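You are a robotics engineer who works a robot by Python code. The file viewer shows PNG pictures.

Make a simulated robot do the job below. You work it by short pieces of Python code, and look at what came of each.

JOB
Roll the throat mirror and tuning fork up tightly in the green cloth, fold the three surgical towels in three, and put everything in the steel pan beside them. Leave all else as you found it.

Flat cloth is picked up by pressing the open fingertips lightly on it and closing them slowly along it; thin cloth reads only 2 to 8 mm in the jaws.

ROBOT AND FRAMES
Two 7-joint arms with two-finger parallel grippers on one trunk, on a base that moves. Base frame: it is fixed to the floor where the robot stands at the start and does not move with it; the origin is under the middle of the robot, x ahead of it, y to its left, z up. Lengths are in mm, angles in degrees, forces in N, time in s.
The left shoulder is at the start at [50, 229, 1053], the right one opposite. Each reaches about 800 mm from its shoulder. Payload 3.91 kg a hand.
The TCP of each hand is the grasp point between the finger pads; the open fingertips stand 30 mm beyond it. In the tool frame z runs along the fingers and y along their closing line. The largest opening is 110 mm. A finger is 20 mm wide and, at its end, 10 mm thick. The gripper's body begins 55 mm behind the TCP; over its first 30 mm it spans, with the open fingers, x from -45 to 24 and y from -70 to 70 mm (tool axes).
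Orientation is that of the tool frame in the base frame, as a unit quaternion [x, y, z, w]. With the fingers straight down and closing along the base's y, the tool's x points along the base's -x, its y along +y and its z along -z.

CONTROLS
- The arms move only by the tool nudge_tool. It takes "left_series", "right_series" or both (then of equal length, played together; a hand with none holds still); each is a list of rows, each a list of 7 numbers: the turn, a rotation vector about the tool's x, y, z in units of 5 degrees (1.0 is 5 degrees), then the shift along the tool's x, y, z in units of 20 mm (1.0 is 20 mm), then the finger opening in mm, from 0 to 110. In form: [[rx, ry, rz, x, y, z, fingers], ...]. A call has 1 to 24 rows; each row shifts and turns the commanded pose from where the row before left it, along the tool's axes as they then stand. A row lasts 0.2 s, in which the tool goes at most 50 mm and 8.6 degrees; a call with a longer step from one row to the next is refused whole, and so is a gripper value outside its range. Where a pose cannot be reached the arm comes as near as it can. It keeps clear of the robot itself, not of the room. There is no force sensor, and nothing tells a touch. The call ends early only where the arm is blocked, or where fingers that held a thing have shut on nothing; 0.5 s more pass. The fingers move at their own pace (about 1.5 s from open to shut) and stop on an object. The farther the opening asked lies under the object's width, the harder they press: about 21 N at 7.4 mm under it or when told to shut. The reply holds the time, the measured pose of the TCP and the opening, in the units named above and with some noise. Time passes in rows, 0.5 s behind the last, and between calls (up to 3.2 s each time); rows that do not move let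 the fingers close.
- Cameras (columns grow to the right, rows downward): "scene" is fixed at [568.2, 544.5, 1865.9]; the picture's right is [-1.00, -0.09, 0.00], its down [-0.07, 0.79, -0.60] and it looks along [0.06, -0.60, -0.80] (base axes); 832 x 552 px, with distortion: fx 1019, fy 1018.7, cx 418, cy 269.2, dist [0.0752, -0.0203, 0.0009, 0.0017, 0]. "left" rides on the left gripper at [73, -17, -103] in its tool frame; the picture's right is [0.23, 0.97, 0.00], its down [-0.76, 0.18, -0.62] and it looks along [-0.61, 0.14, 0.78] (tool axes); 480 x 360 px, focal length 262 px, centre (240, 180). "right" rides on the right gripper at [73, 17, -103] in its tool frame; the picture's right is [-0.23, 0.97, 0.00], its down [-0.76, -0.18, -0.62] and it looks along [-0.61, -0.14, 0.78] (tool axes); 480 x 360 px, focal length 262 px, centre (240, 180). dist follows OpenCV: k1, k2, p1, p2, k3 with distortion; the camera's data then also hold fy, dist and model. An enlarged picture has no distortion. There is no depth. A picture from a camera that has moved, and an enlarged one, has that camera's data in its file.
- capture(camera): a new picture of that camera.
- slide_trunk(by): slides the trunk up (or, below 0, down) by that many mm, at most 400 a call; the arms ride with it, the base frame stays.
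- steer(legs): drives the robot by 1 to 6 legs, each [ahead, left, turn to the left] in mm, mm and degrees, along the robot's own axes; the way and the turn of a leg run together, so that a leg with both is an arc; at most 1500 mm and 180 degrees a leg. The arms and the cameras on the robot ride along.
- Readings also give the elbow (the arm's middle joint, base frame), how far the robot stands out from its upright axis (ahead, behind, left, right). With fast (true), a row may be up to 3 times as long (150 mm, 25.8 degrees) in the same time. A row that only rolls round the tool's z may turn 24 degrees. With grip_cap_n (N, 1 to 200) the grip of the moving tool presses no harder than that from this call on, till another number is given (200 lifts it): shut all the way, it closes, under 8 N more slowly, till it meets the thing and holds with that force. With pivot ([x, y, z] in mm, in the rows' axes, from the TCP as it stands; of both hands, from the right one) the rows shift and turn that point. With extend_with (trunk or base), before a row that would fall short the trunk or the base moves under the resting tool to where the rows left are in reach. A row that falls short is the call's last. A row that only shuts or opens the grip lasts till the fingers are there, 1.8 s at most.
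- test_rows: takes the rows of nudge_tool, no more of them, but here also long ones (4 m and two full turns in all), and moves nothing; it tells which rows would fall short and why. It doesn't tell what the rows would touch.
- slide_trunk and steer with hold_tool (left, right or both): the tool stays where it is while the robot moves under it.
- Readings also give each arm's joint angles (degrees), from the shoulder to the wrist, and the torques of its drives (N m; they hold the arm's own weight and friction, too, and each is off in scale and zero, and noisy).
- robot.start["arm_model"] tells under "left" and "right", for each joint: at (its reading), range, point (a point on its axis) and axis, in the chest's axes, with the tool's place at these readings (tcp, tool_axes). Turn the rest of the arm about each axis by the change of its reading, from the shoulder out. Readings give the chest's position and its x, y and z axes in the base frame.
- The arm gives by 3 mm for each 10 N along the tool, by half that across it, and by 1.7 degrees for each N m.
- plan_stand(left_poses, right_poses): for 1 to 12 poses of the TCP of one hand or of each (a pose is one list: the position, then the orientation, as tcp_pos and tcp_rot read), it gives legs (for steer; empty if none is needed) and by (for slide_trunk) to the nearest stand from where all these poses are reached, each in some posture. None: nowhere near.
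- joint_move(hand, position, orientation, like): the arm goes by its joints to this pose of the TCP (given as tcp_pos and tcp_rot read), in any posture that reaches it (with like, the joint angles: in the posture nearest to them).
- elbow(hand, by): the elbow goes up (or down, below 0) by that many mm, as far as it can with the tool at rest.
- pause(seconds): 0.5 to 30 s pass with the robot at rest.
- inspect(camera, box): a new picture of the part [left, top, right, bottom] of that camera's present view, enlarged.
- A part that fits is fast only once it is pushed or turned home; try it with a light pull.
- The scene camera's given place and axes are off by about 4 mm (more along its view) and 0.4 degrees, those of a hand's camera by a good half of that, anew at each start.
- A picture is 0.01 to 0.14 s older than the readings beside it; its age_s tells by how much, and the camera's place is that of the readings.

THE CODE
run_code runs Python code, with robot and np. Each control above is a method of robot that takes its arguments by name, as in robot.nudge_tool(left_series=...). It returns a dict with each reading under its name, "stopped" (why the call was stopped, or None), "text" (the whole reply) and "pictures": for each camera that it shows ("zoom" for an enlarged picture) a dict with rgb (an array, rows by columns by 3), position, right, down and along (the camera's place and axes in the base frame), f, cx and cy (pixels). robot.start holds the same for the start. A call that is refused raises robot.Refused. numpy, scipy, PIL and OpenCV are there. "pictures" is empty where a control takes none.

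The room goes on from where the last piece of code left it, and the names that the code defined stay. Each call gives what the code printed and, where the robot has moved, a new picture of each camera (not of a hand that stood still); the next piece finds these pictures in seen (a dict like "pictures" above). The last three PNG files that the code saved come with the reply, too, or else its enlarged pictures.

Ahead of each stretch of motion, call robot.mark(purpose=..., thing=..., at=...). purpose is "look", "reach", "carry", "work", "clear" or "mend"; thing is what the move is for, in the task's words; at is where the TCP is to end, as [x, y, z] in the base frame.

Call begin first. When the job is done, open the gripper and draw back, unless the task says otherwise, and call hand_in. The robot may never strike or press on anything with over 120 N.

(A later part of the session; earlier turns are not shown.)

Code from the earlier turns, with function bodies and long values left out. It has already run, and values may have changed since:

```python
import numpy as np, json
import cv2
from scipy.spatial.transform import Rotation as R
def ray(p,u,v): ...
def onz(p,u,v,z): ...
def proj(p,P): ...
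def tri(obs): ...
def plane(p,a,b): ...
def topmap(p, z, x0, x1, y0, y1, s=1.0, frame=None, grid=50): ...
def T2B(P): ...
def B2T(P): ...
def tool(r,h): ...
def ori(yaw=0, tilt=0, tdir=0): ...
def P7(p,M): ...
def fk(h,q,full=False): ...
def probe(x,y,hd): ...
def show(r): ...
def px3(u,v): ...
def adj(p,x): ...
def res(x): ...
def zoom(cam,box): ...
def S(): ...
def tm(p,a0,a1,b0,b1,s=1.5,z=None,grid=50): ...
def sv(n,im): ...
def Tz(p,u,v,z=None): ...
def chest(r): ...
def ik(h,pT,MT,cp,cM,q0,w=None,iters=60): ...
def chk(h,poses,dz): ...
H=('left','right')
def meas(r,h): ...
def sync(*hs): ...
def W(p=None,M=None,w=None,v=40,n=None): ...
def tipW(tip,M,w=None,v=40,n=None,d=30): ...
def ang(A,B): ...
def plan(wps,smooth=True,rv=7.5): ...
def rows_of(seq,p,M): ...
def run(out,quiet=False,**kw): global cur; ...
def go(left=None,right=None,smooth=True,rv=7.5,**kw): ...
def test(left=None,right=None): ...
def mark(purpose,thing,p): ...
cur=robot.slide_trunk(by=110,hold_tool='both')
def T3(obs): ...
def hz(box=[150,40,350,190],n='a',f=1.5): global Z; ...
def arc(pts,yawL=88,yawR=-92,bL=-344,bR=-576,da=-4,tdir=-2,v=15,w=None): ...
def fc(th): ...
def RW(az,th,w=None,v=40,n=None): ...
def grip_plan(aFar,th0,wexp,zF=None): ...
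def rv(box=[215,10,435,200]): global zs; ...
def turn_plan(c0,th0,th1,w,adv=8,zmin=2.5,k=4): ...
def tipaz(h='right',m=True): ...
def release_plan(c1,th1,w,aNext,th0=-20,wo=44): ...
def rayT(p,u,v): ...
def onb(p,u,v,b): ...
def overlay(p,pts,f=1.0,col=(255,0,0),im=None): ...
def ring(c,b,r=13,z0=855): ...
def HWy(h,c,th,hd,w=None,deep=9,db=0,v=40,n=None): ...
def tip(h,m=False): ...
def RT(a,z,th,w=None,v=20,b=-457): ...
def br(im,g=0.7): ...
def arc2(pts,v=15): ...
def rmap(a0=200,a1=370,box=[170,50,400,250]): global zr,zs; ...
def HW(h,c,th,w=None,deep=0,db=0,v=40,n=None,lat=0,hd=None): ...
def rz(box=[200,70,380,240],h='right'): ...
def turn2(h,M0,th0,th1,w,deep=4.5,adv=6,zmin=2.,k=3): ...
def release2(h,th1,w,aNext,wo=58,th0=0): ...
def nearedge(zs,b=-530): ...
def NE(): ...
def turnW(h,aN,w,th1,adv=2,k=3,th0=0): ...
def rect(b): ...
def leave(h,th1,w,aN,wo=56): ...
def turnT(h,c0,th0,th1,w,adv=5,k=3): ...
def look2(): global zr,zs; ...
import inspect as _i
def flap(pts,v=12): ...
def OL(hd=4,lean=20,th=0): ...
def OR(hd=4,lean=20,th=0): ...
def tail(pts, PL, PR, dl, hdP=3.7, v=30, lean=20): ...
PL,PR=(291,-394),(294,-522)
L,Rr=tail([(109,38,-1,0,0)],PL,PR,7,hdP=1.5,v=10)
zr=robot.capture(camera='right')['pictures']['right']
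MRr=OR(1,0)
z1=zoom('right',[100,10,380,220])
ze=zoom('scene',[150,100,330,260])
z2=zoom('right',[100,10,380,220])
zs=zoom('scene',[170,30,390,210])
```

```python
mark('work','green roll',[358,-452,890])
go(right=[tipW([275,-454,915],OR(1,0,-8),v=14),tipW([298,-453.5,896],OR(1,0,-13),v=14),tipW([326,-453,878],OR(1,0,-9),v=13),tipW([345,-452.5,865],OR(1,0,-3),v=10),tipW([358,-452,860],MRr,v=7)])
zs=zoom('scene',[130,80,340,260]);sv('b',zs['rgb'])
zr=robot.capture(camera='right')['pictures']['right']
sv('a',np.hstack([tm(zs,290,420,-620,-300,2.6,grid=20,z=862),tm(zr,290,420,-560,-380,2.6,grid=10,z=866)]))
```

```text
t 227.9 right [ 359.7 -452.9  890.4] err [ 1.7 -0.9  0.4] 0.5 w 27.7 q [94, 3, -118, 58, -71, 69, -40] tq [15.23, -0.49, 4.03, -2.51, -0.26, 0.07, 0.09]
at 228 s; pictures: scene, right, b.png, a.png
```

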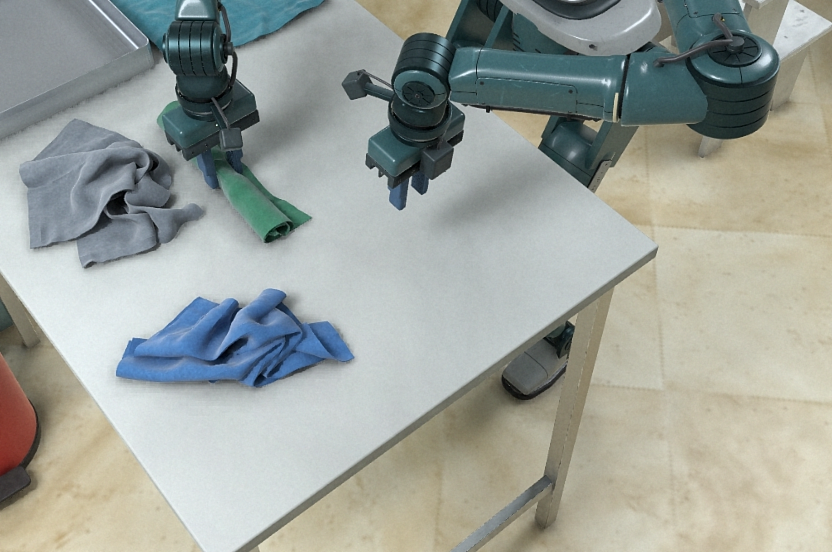

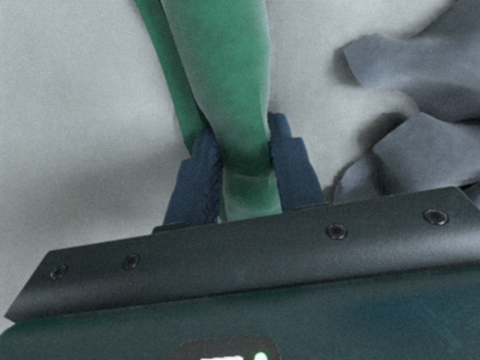

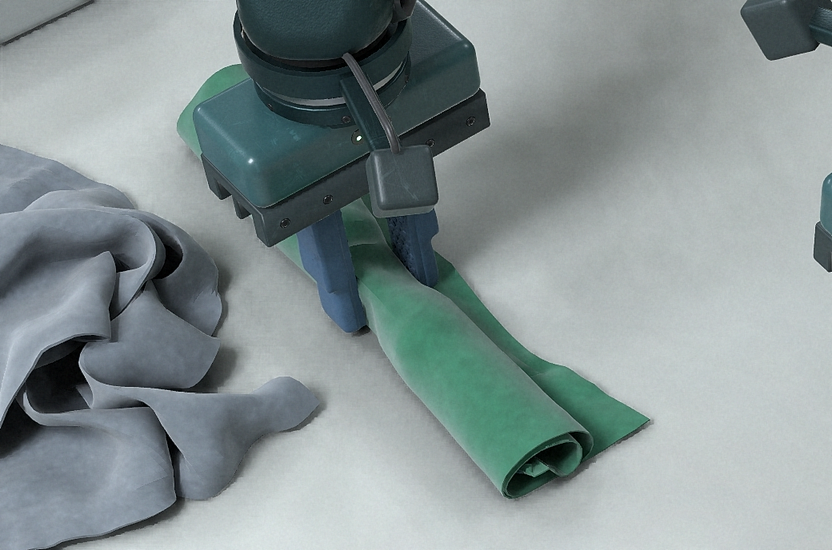

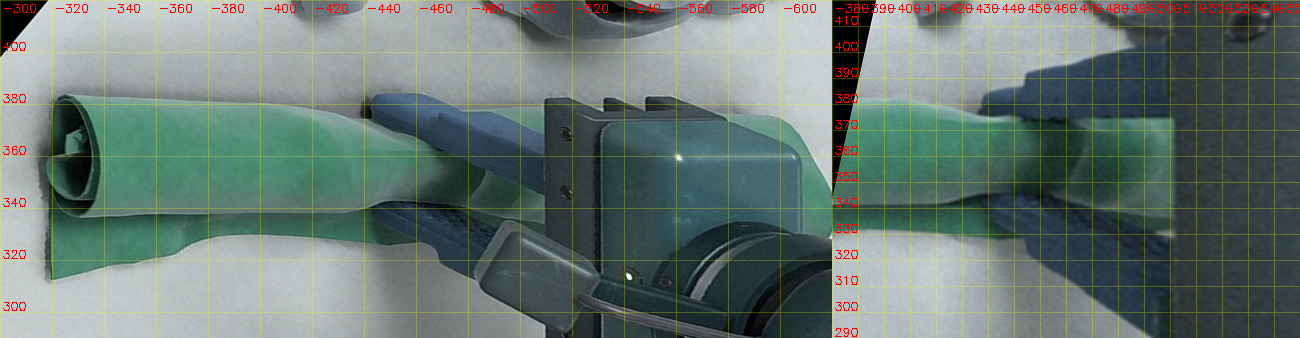

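```python
mark('work','green roll',[347,-452,890])
go(right=[tipW([355,-452,862.5],OR(1,0,18),v=6,n=3)],quiet=True)
mark('clear','green roll',[320,-470,950])
go(right=[tipW([356,-452,864.5],OR(1,0,18),38,n=2),tipW([347,-452,895],OR(1,0,18),v=14),tipW([325,-480,925],OR(1,0,8),v=25)])
zs=zoom('scene',[130,80,340,260]);sv('b',zs['rgb'])
zr=robot.capture(camera='right')['pictures']['right']
sv('a',np.hstack([tm(zs,290,420,-620,-300,2.6,grid=20,z=864),tm(zr,290,420,-620,-380,2.6,grid=10,z=866)]))
```

```text
t 231.1 right [ 322.3 -480.5  954.9] err [ 1.5 -0.5  0.2] 0.3 w 37.7 q [108, 14, -121, 85, -76, 63, -26] tq [13.86, -0.03, 4.62, -2.7, -0.24, 0.11, 0.02]
at 231 s; pictures: scene, right, b.png, a.png
```

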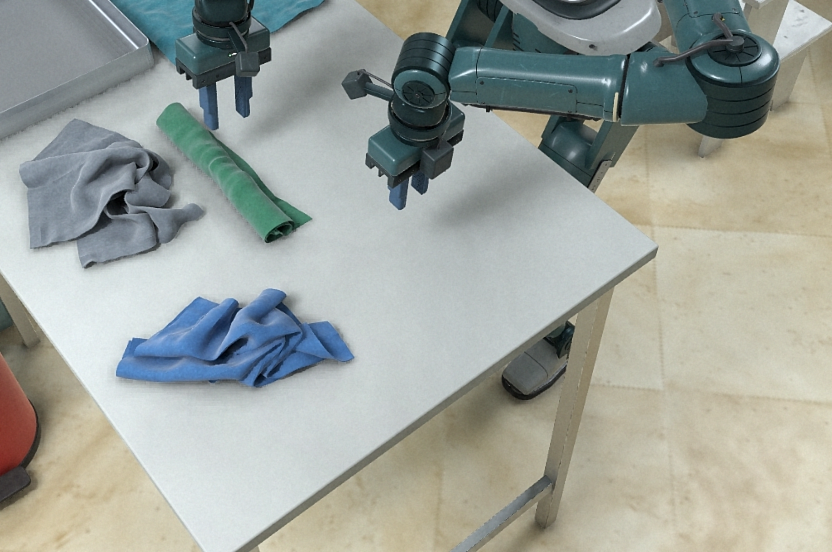

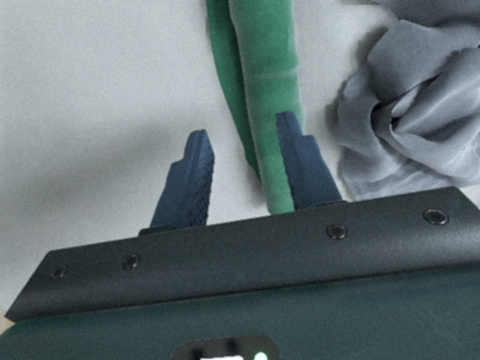

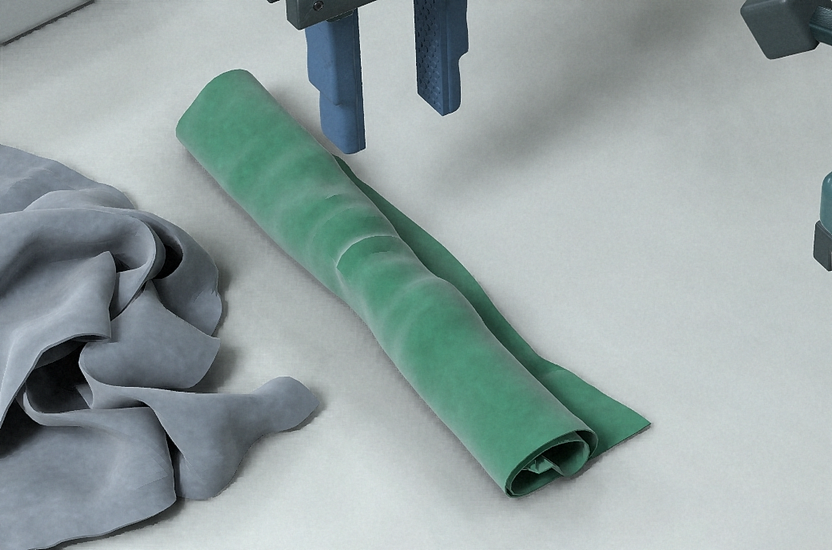

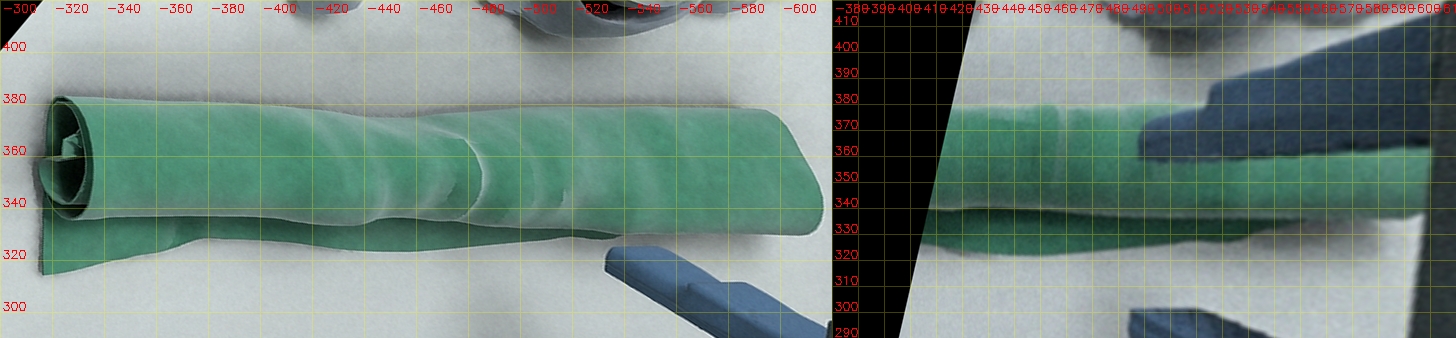

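```python
zg=zoom('scene',[0,110,240,280]);sv('a',cv2.resize(zg['rgb'],None,fx=1.7,fy=1.7,interpolation=cv2.INTER_CUBIC))
zb=zoom('scene',[105,255,365,425]);sv('b',cv2.resize(zb['rgb'],None,fx=1.7,fy=1.7,interpolation=cv2.INTER_CUBIC))
sv('c',np.hstack([tm(zb,370,650,-340,-90,2.8,grid=20,z=858),tm(zg,370,650,-710,-390,2.8,grid=20,z=858)]))
```

```text
at 231 s; pictures: a.png, b.png, c.png
```

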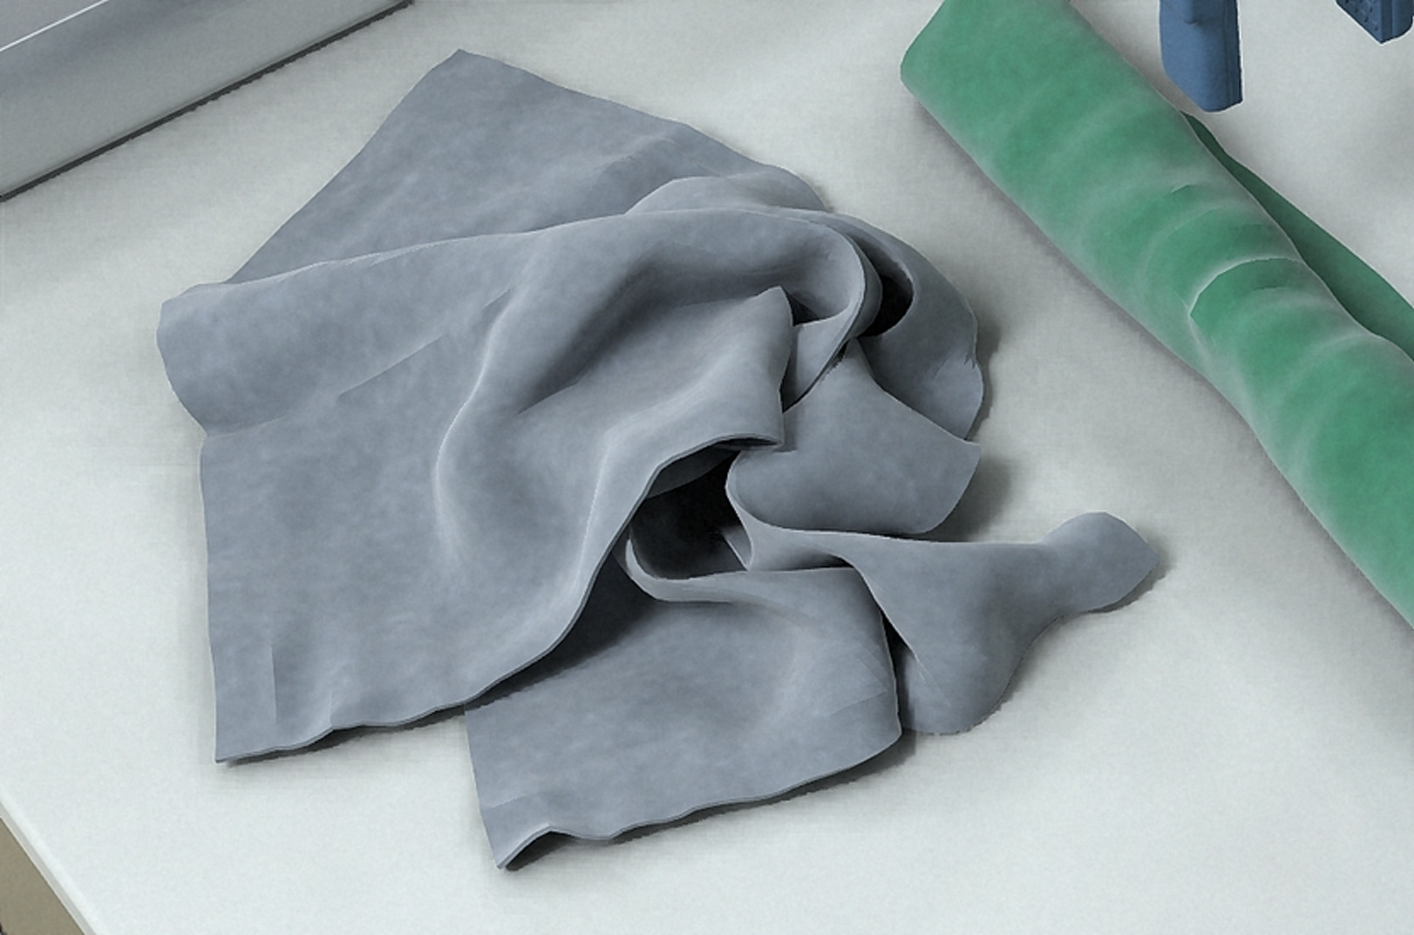

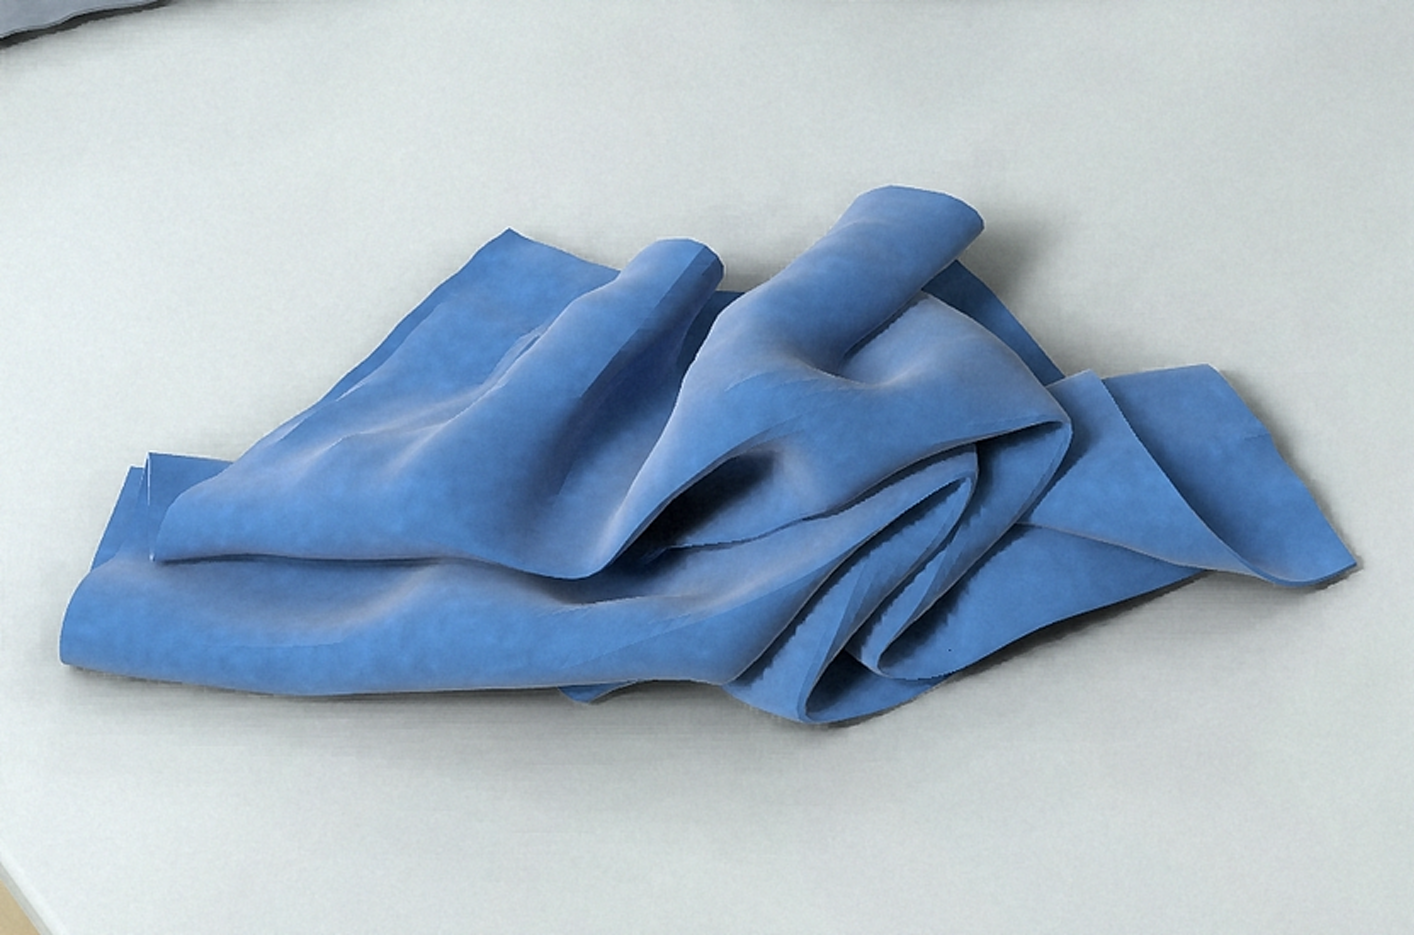

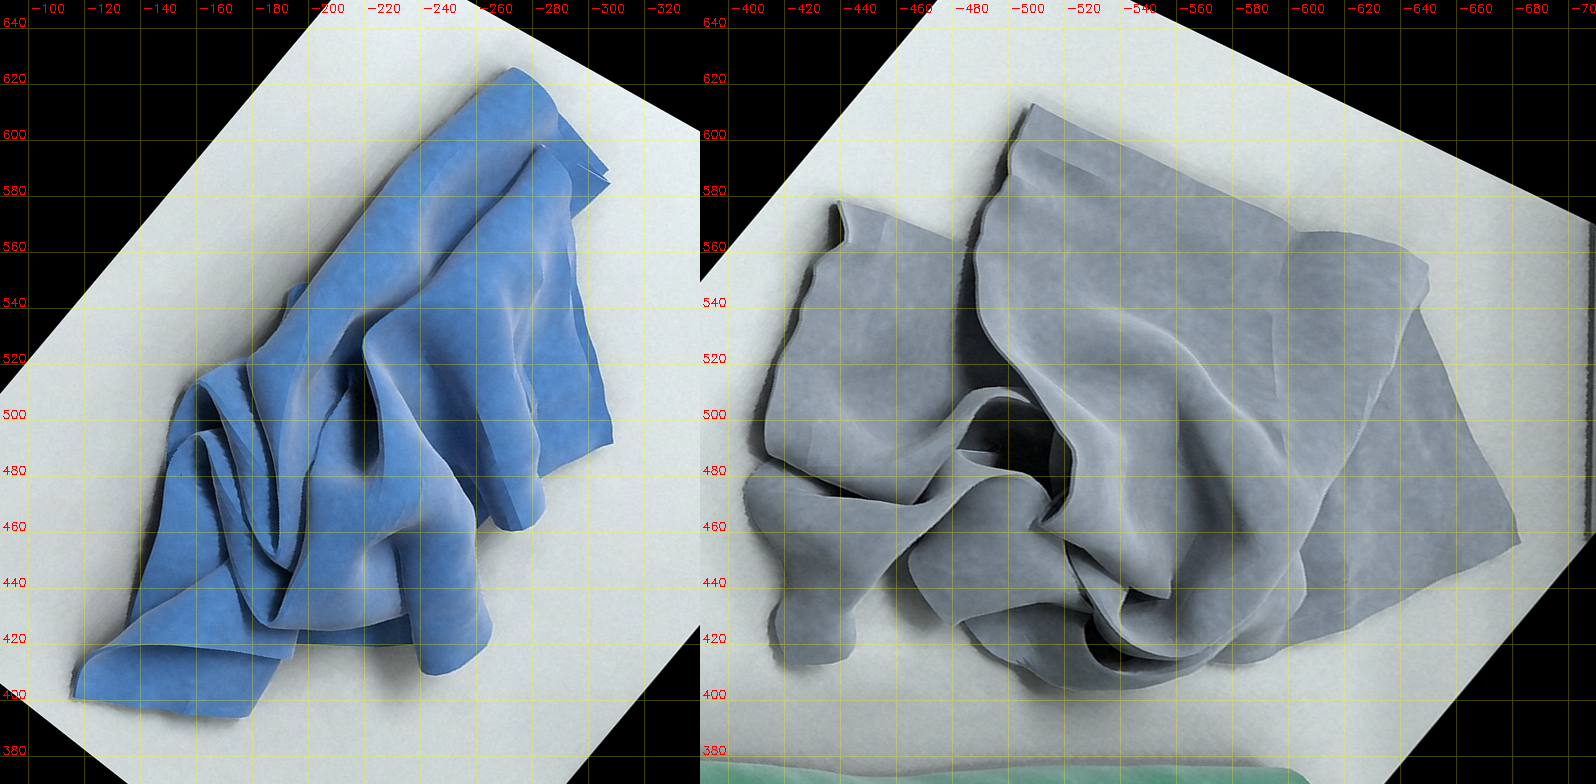

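```python
mark('look','teal towel',[240,-715,1150])
go(left=[tipW([215,-230,990],OL(2,0),v=45),tipW([170,-280,1030],OL(0,0),v=45)],right=[tipW([290,-580,1030],OR(0,0,4),v=45),tipW([240,-715,1120],OR(0,0,0),26,v=45)],grip_cap_n=200)
zr=zoom('right',[0,0,480,360]);zr1=zoom('right',[20,0,280,195]);zr2=zoom('right',[220,0,480,195])
sv('a',tm(zr,-20,680,-1150,-620,1.4,grid=50,z=856));sv('b',np.hstack([zr1['rgb'],zr2['rgb']]))
```

```text
t 233.7 left [ 171.3 -279.7 1059.3] err [ 1.3  0.3 -0.7] 0.2 w 25.9 q [108, 46, -94, 121, -75, 91, -15] tq [11.25, -2.29, 5.93, -1.57, 0.06, -0.11, 0.18]
t 233.7 right [ 239.4 -714.9 1149.1] err [-0.6  0.1 -0.9] 0.3 w 25.7 q [134, 53, -117, 99, -64, 95, -49] tq [10.46, -3.97, 4.77, -2.4, -0.17, 0.16, 0.08]
at 234 s; pictures: scene, right, left, a.png, b.png
```

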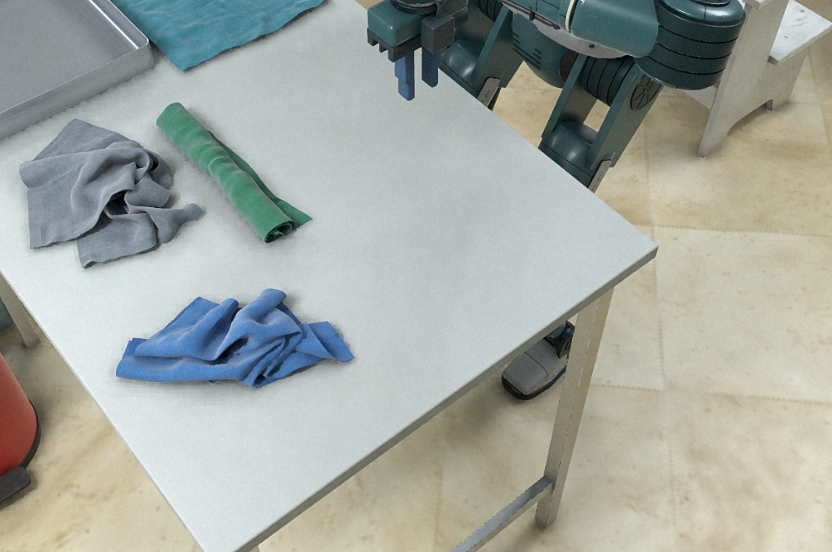

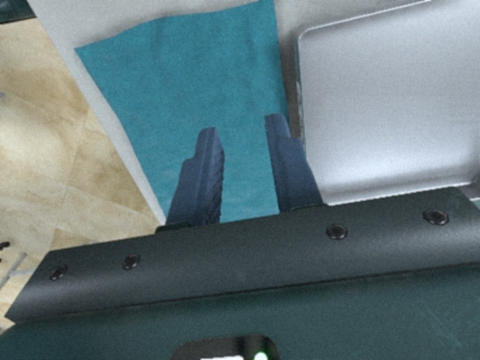

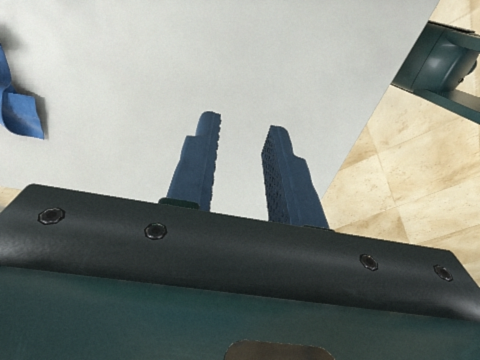

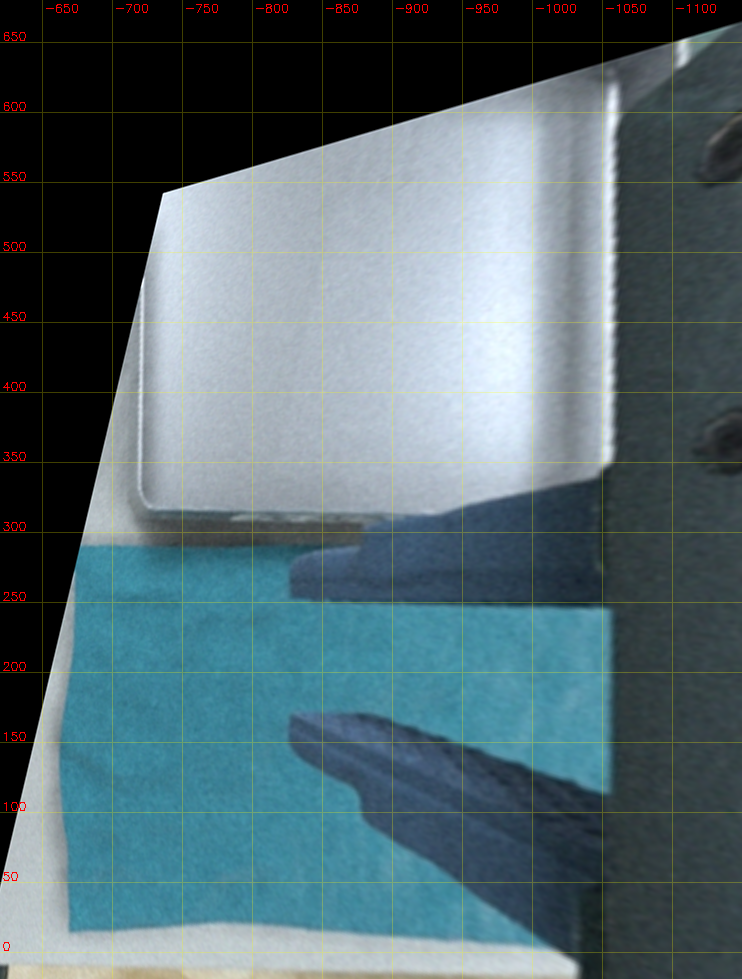

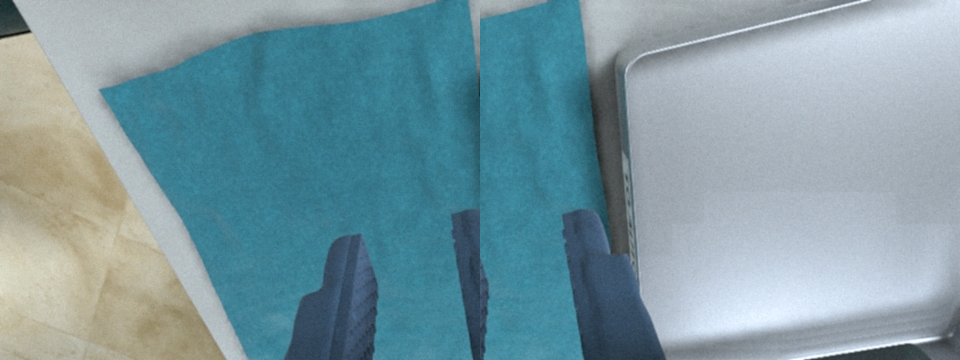

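```python
st=robot.start['pictures']
sv('a',np.hstack([cv2.resize(st[h]['rgb'],None,fx=1.6,fy=1.6,interpolation=cv2.INTER_CUBIC) for h in H]))
sv('b',cv2.resize(zr['rgb'],None,fx=2.5,fy=2.5,interpolation=cv2.INTER_CUBIC))
print(cur['text'])
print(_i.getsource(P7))
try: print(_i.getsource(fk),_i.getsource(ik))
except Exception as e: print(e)
```

```text
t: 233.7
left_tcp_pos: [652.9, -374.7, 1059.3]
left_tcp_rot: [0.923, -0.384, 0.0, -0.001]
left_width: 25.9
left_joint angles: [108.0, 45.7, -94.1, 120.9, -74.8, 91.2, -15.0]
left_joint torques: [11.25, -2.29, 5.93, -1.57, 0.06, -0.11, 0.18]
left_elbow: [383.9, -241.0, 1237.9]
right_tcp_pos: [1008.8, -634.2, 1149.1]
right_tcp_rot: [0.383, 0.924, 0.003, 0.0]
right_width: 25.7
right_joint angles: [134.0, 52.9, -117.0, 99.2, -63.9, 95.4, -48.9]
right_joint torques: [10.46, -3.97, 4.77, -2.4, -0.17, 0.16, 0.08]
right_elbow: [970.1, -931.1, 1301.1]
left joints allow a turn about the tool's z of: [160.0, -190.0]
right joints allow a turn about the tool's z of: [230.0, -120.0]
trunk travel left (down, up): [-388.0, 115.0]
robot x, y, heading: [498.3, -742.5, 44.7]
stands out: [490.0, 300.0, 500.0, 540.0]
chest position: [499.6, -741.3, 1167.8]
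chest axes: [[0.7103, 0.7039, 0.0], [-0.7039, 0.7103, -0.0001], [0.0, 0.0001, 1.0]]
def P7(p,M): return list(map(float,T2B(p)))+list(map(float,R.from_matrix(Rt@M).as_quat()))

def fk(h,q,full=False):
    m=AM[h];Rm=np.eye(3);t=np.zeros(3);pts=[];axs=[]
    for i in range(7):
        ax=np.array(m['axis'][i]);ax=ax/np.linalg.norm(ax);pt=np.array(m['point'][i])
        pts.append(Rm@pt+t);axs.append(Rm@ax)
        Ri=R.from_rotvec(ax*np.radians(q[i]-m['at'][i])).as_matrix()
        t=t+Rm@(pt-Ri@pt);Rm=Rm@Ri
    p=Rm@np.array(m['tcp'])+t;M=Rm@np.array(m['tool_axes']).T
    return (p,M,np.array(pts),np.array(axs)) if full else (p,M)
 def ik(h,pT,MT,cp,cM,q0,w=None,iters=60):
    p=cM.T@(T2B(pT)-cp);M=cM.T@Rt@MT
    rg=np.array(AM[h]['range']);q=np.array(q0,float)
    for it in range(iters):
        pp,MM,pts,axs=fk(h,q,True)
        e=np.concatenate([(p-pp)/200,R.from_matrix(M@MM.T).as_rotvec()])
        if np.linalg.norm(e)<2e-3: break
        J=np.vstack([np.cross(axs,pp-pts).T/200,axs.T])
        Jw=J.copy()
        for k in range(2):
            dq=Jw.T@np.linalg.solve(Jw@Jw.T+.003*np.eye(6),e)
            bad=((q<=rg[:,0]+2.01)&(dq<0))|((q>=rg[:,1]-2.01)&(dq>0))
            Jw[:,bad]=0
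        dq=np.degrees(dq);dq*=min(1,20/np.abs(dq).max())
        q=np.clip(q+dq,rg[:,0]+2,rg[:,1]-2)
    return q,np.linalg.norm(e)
at 234 s; pictures: a.png, b.png
```

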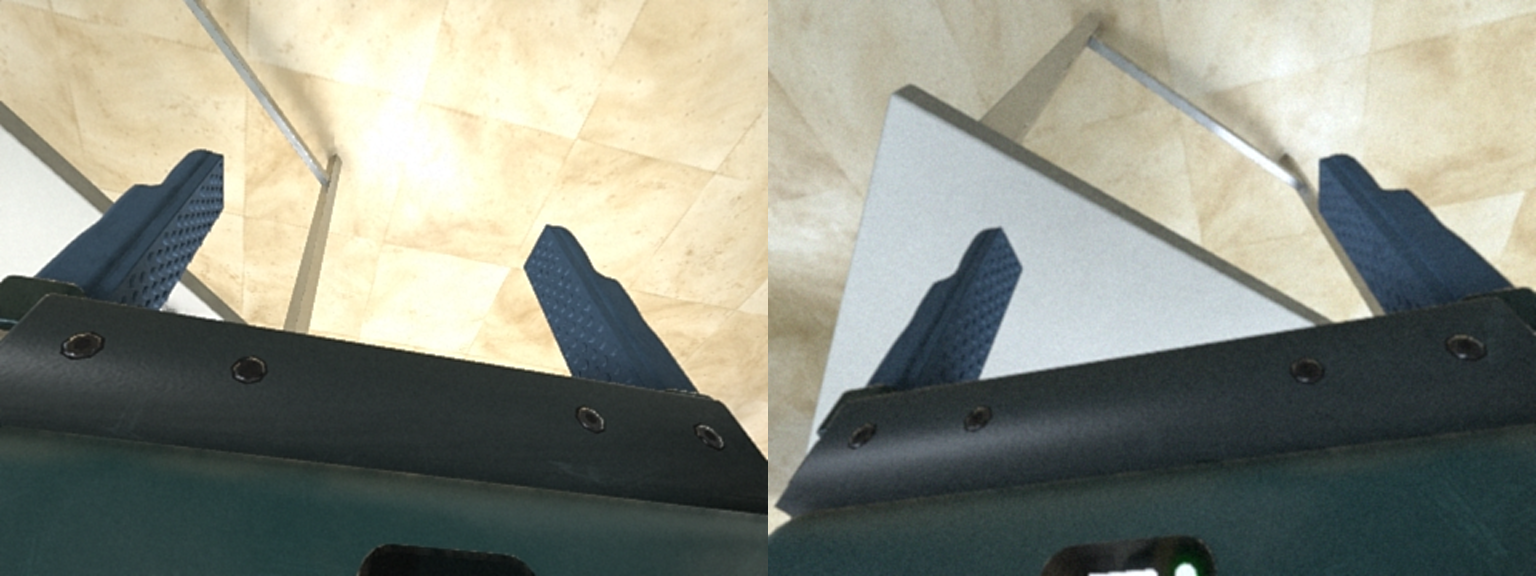

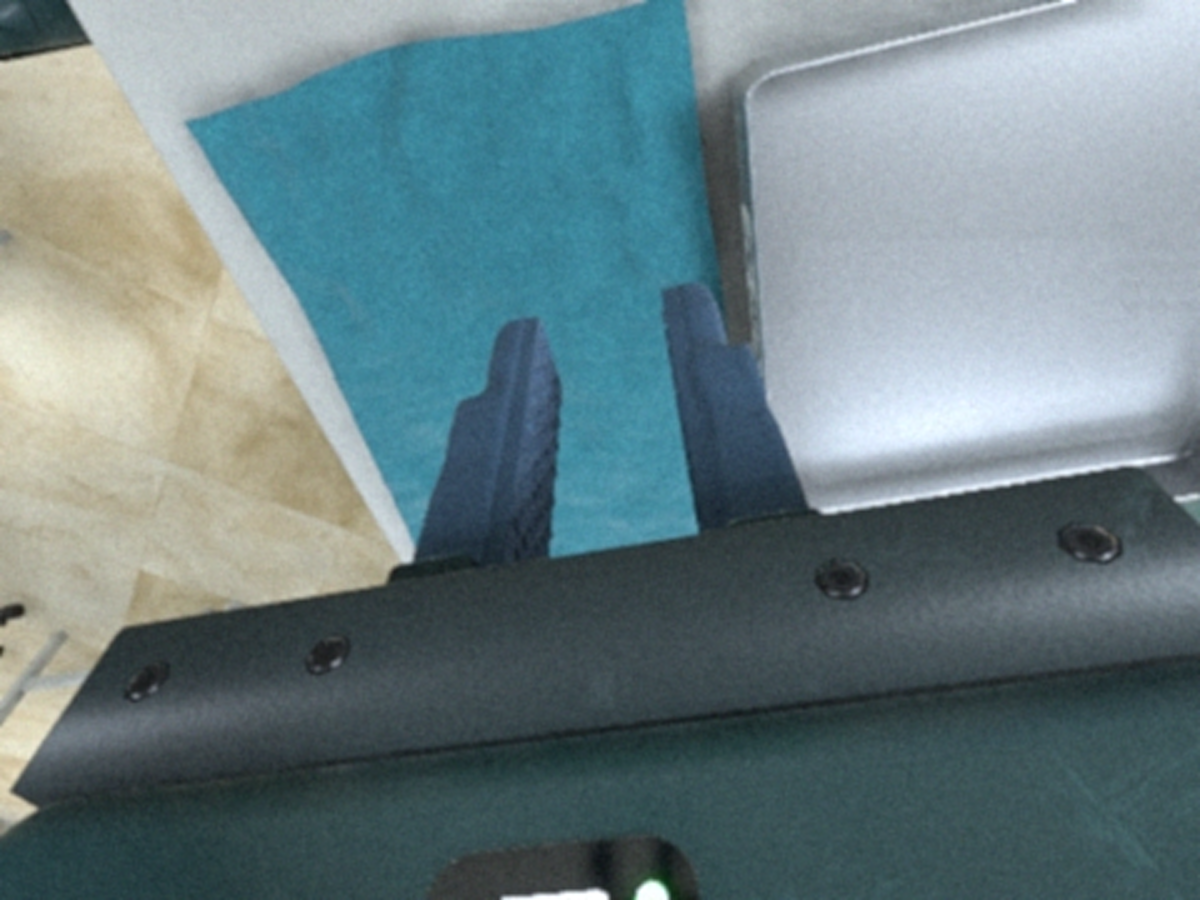

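```python
mark('reach','teal towel',[240,-1110,1150])
cur=robot.steer(legs=[[0,-395,0]]);sync();show(cur)
zr=robot.capture(camera='right')['pictures']['right'];zl=robot.capture(camera='left')['pictures']['left']
sv('a',np.hstack([tm(zl,-30,400,-800,-550,1.8,grid=50,z=856),tm(zr,-30,400,-1250,-1000,1.8,grid=50,z=856)]))
```

```text
t 237.6 stopped None
left [ 169.1 -676.8 1059.7] z-axis [ 0.  0. -1.] x-axis [-0. -1. -0.] w 25.9 q [108.0, 45.6, -94.0, 120.9, -74.7, 91.3, -14.9]
right [  237.8 -1111.9  1149.2] z-axis [ 0.01  0.   -1.  ] x-axis [0. 1. 0.] w 25.7 q [134.0, 53.0, -117.0, 99.2, -63.9, 95.4, -48.9]
base [-197.6 -829.2] 44.8 chest z 1167.8
at 238 s; pictures: scene, right, left, a.png
```

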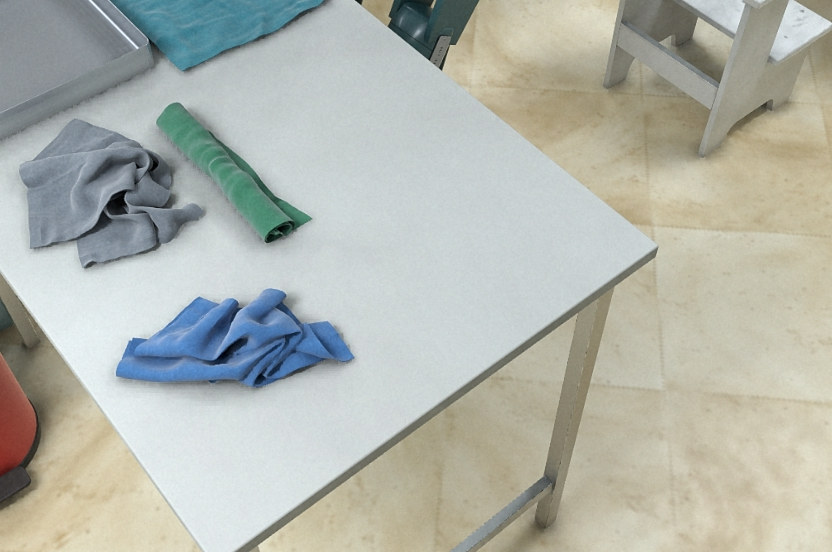

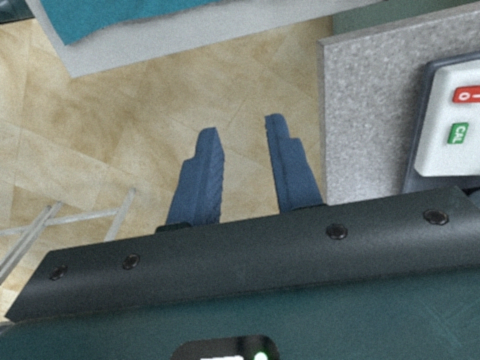

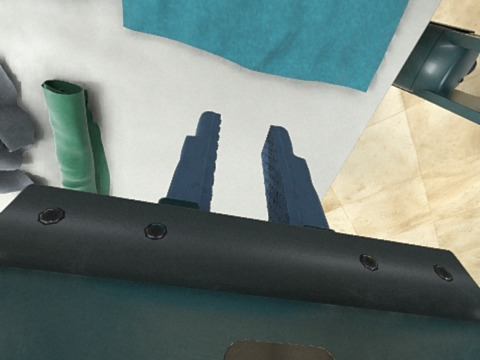

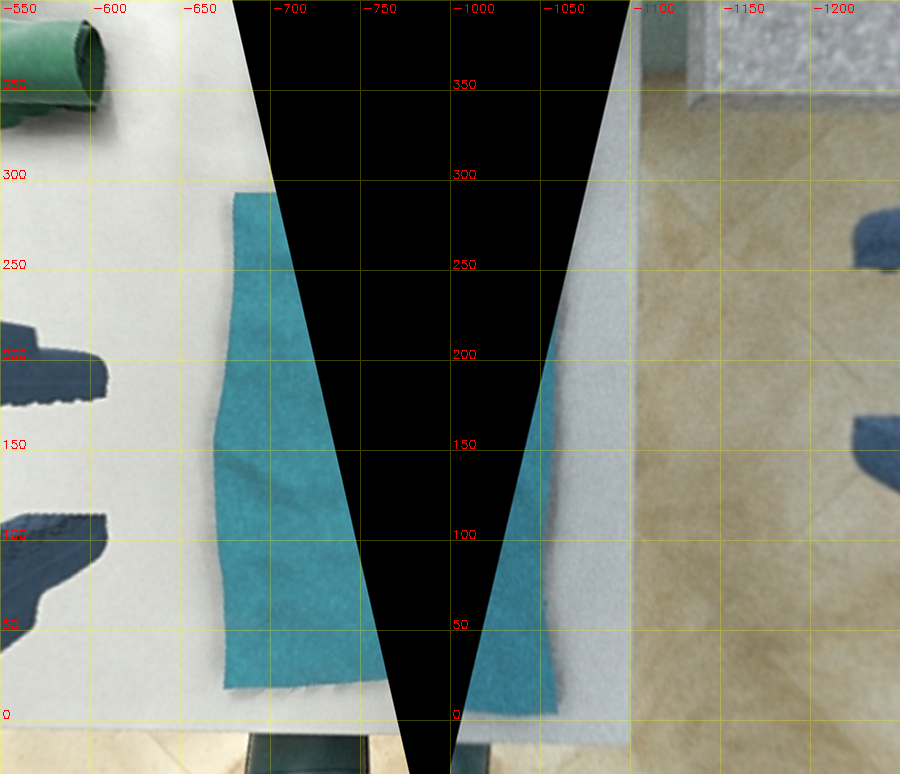

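```python
def sL(t=0,yaw=0): return ori(yaw,t,90+yaw)
def sR(t=0,yaw=0): return ori(-180+yaw,t,90+yaw)
test([tipW([110,-680,960],ori(45)),tipW([55,-682,885],sL()),tipW([55,-682,853],sL()),tipW([55,-800,930],sL(15)),tipW([55,-907,863],sL(40)),tipW([55,-1000,930],sL(15)),tipW([45,-1055,853],sL()),tipW([50,-930,930],sL(-15)),tipW([55,-830,868],sL(-40))],
     [tipW([260,-900,1020],ori(-135)),tipW([255,-682,887],sR()),tipW([255,-682,856],sR()),tipW([255,-793,930],sR(15)),tipW([255,-900,866],sR(40)),tipW([250,-995,930],sR(15)),tipW([245,-1050,856],sR()),tipW([250,-925,930],sR(-15)),tipW([255,-823,870],sR(-40))])
ze=zoom('left',[30,60,130,200]);sv('a',cv2.resize(ze['rgb'],None,fx=2,fy=2,interpolation=cv2.INTER_CUBIC))
```

```text
left hand would fall short: row 5, 6, 7 (row 5: joint 2, 6 at its end (1 is at the shoulder); short by 15.0 mm and 3.0 degrees; another posture of the arm reaches the last pose; with extend_with the robot looks for a place from which the rows are in reach)
at 238 s; pictures: scene, a.png
```

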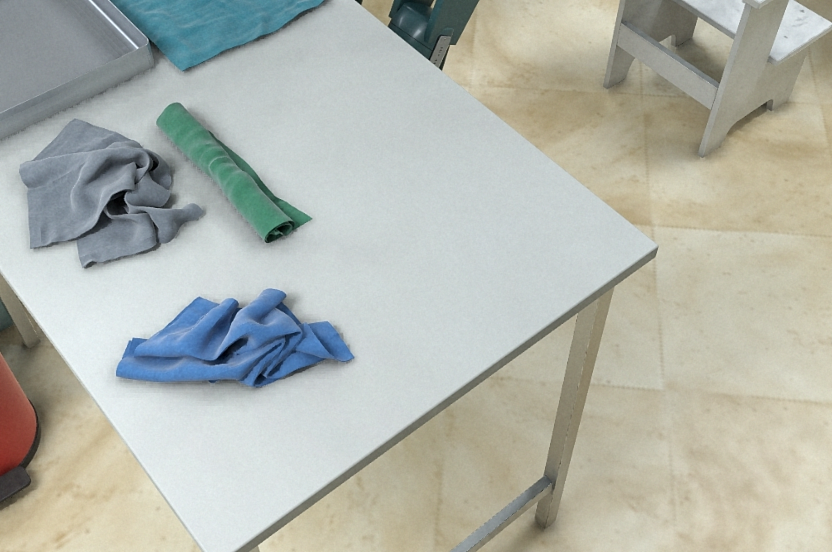

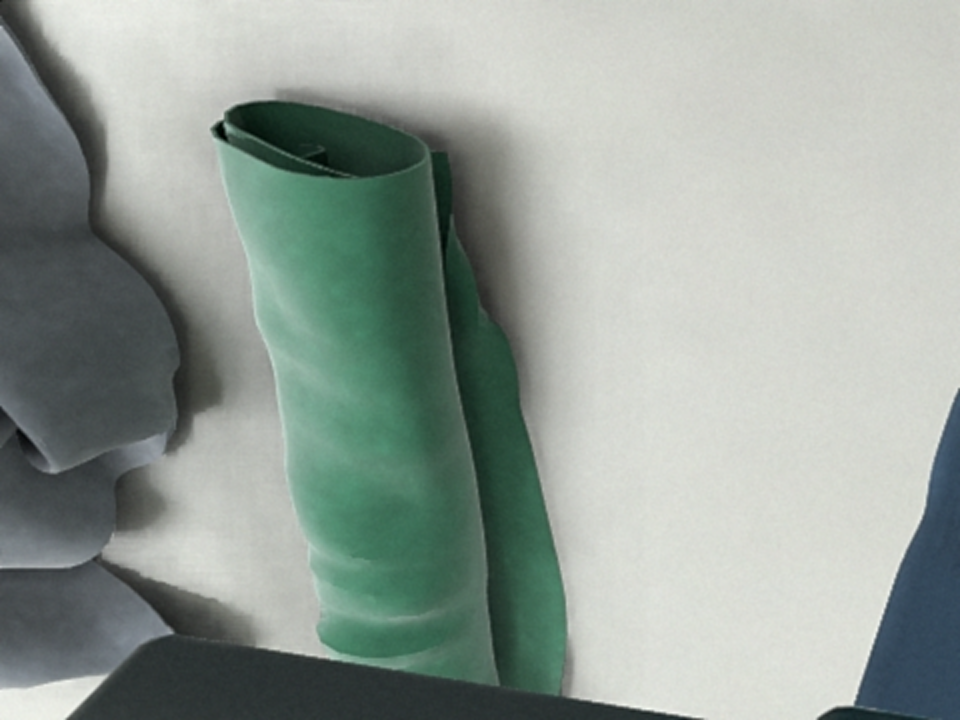

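```python
def SO(yaw,t=0,lean=0):
    # closing along b; t>0: fingers lean toward +b ; lean>0: fingers lean toward +a
    return R.from_rotvec([np.radians(t),0,0]).as_matrix()@ori(yaw,lean,0)
print(SO(0,20)[:,2])
for tl in (30,20):
  print('A',tl)
  test([tipW([110,-680,960],ori(45)),tipW([55,-682,853],SO(0)),tipW([55,-800,930],SO(0,10)),tipW([55,-907,863],SO(0,tl)),tipW([170,-850,980],ori(90)),tipW([245,-1055,853],SO(180,0,22)),tipW([250,-930,930],SO(180,-15,12)),tipW([255,-830,868],SO(180,-40,5))],
     [tipW([260,-900,1020],ori(-135)),tipW([255,-682,856],SO(-180)),tipW([255,-793,930],SO(-180,15)),tipW([255,-900,866],SO(-180,40)),tipW([170,-1100,980],ori(-90)),tipW([45,-1050,856],SO(0)),tipW([50,-925,930],SO(0,-15)),tipW([55,-823,870],SO(0,-40))])
print('B')
test([tipW([210,-680,960],ori(135)),tipW([255,-682,853],SO(180)),tipW([255,-800,930],SO(180,10,5)),tipW([255,-907,863],SO(180,30,12)),tipW([245,-1055,853],SO(180,0,22)),tipW([250,-930,930],SO(180,-15,12)),tipW([255,-830,868],SO(180,-40,5))],
     [tipW([130,-900,1020],ori(-45)),tipW([55,-682,856],SO(0)),tipW([55,-793,930],SO(0,15)),tipW([55,-900,866],SO(0,40)),tipW([45,-1050,856],SO(0)),tipW([50,-925,930],SO(0,-15)),tipW([55,-823,870],SO(0,-40))])
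```

```text
[ 0.          0.34202014 -0.93969262]
A 30
left hand would fall short: row 6 (row 6: joint 2 at its end (1 is at the shoulder); short by 16.0 mm and 5.0 degrees; another posture of the arm reaches the last pose; with extend_with the robot looks for a place from which the rows are in reach)
right hand would fall short: row 6, 7 (row 6: joint 4 at its end (1 is at the shoulder); short by 29.0 mm and 13.0 degrees; another posture of the arm reaches the last pose; with extend_with the robot looks for a place from which the rows are in reach)
A 20
left hand would fall short: row 6 (row 6: joint 2 at its end (1 is at the shoulder); short by 16.0 mm and 5.0 degrees; another posture of the arm reaches the last pose; with extend_with the robot looks for a place from which the rows are in reach)
right hand would fall short: row 6, 7 (row 6: joint 4 at its end (1 is at the shoulder); short by 29.0 mm and 13.0 degrees; another posture of the arm reaches the last pose; with extend_with the robot looks for a place from which the rows are in reach)
B
left hand would fall short: row 5 (row 5: joint 2 at its end (1 is at the shoulder); short by 77.0 mm and 18.0 degrees; another posture of the arm reaches the last pose; with extend_with the robot looks for a place from which the rows are in reach)
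right hand would fall short: row 5, 6 (row 5: joint 4 at its end (1 is at the shoulder); short by 70.0 mm and 21.0 degrees; another posture of the arm reaches the last pose; with extend_with the robot looks for a place from which the rows are in reach)
at 238 s; pictures: scene
```

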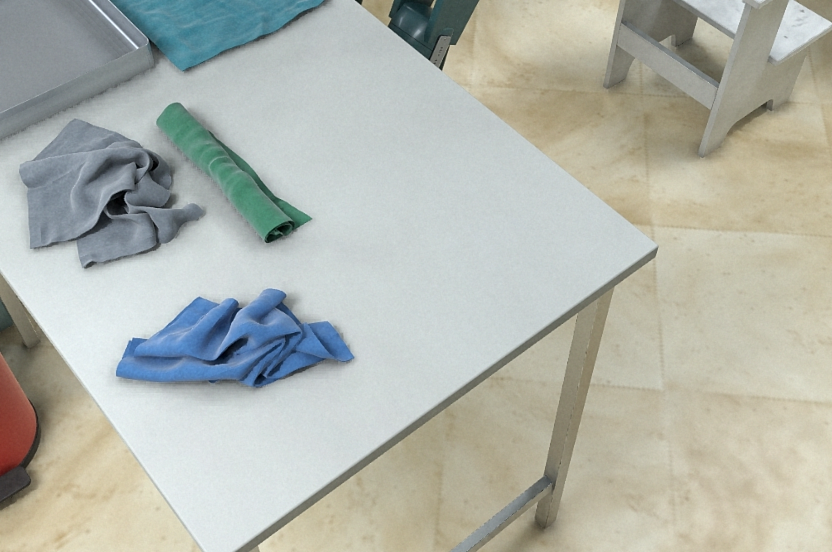

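```python
mark('reach','teal towel',[58,-686,915])
go(left=[tipW([105,-680,965],ori(45),26,v=45),tipW([58,-686,885],SO(0),v=35)],
   right=[tipW([258,-870,1010],ori(-140),26,v=45),tipW([250,-687,888],SO(-180),v=40)],rv=8.4)
zl=zoom('left',[90,0,390,200]);zr=zoom('right',[80,0,380,200])
sv('a',np.hstack([tm(zl,0,110,-750,-630,5,grid=10,z=855),tm(zr,200,310,-750,-630,5,grid=10,z=857)]));sv('b',np.hstack([zl['rgb'],zr['rgb']]))
```

```text
t 240.6 left [  56.7 -685.9  914.6] err [-1.3  0.1 -0.4] 0.3 w 25.9 q [90, 45, -107, 143, -104, 80, -80] tq [9.68, -0.56, 4.62, 0.84, 0.09, -0.13, 0.17]
t 240.6 right [ 249.7 -686.8  918.2] err [-0.3  0.2  0.2] 0.3 w 25.7 q [100, -18, -118, 61, -65, 69, 70] tq [13.48, 0.71, 3.7, -2.81, -0.11, 0.18, 0.12]
at 241 s; pictures: scene, right, left, a.png, b.png
```

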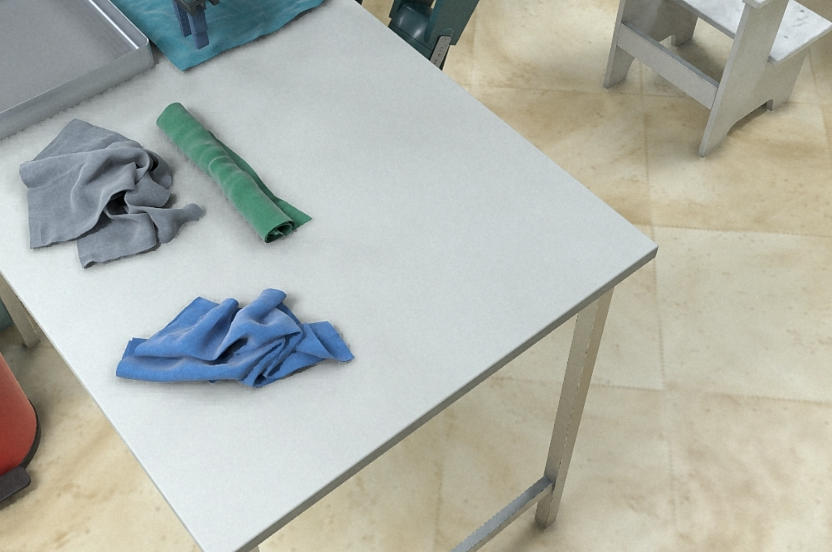

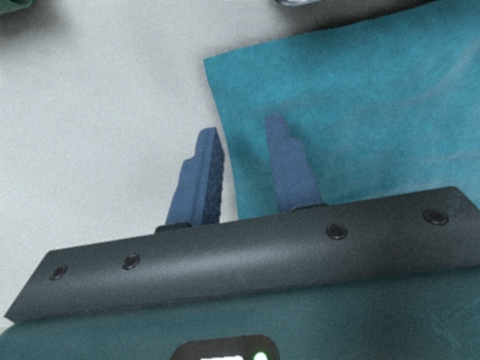

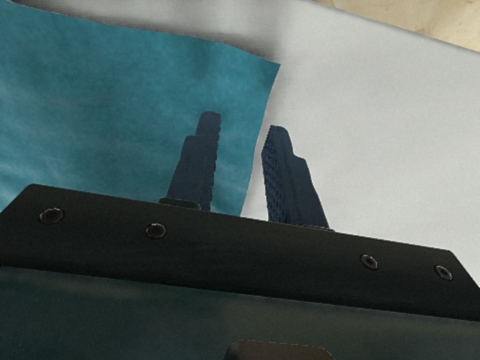

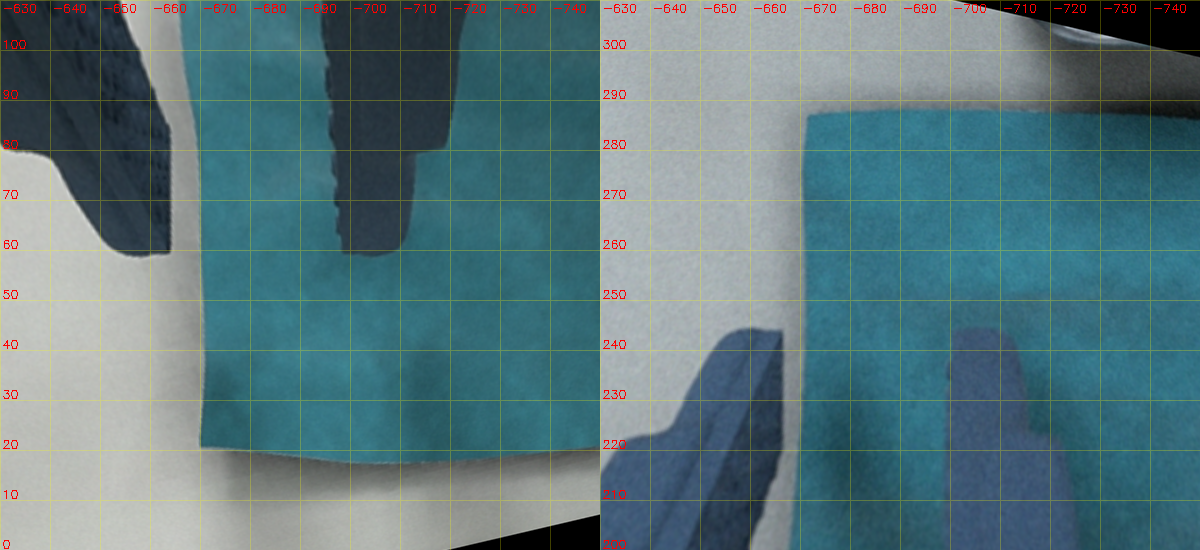

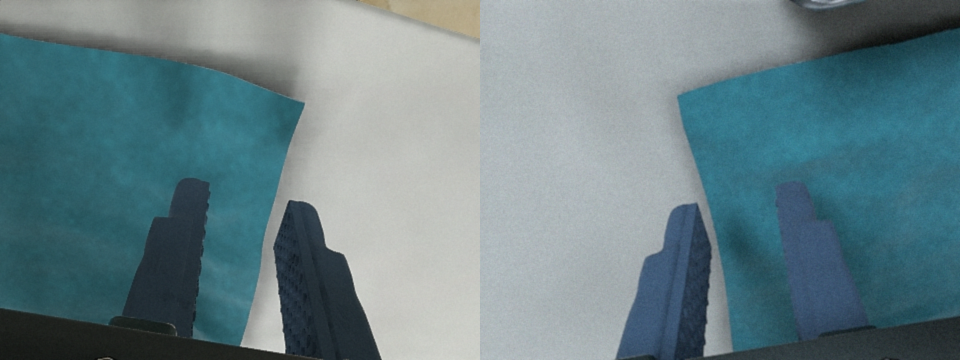

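```python
go(left=[tipW([59,-677,868],SO(0),v=14),tipW([59,-675.5,853],SO(0),v=7)],right=[tipW([248,-676,871],SO(-180),v=14),tipW([248,-674,855.5],SO(-180),v=7)])
hz()
```

```text
t 242.0 left [  58.4 -675.   882.8] err [-0.6  0.5 -0.2] 0.3 w 25.9 q [86, 47, -112, 142, -111, 77, -82] tq [9.11, -0.09, 4.38, 1.84, -0.01, -0.12, 0.16]
t 242.0 right [ 248.1 -673.7  886.3] err [0.1 0.3 0.8] 0.2 w 25.7 q [93, -20, -117, 55, -70, 69, 70] tq [12.97, -0.31, 3.21, -2.15, -0.26, 0.06, 0.06]
at 242 s; pictures: scene, right, left, a.png
```

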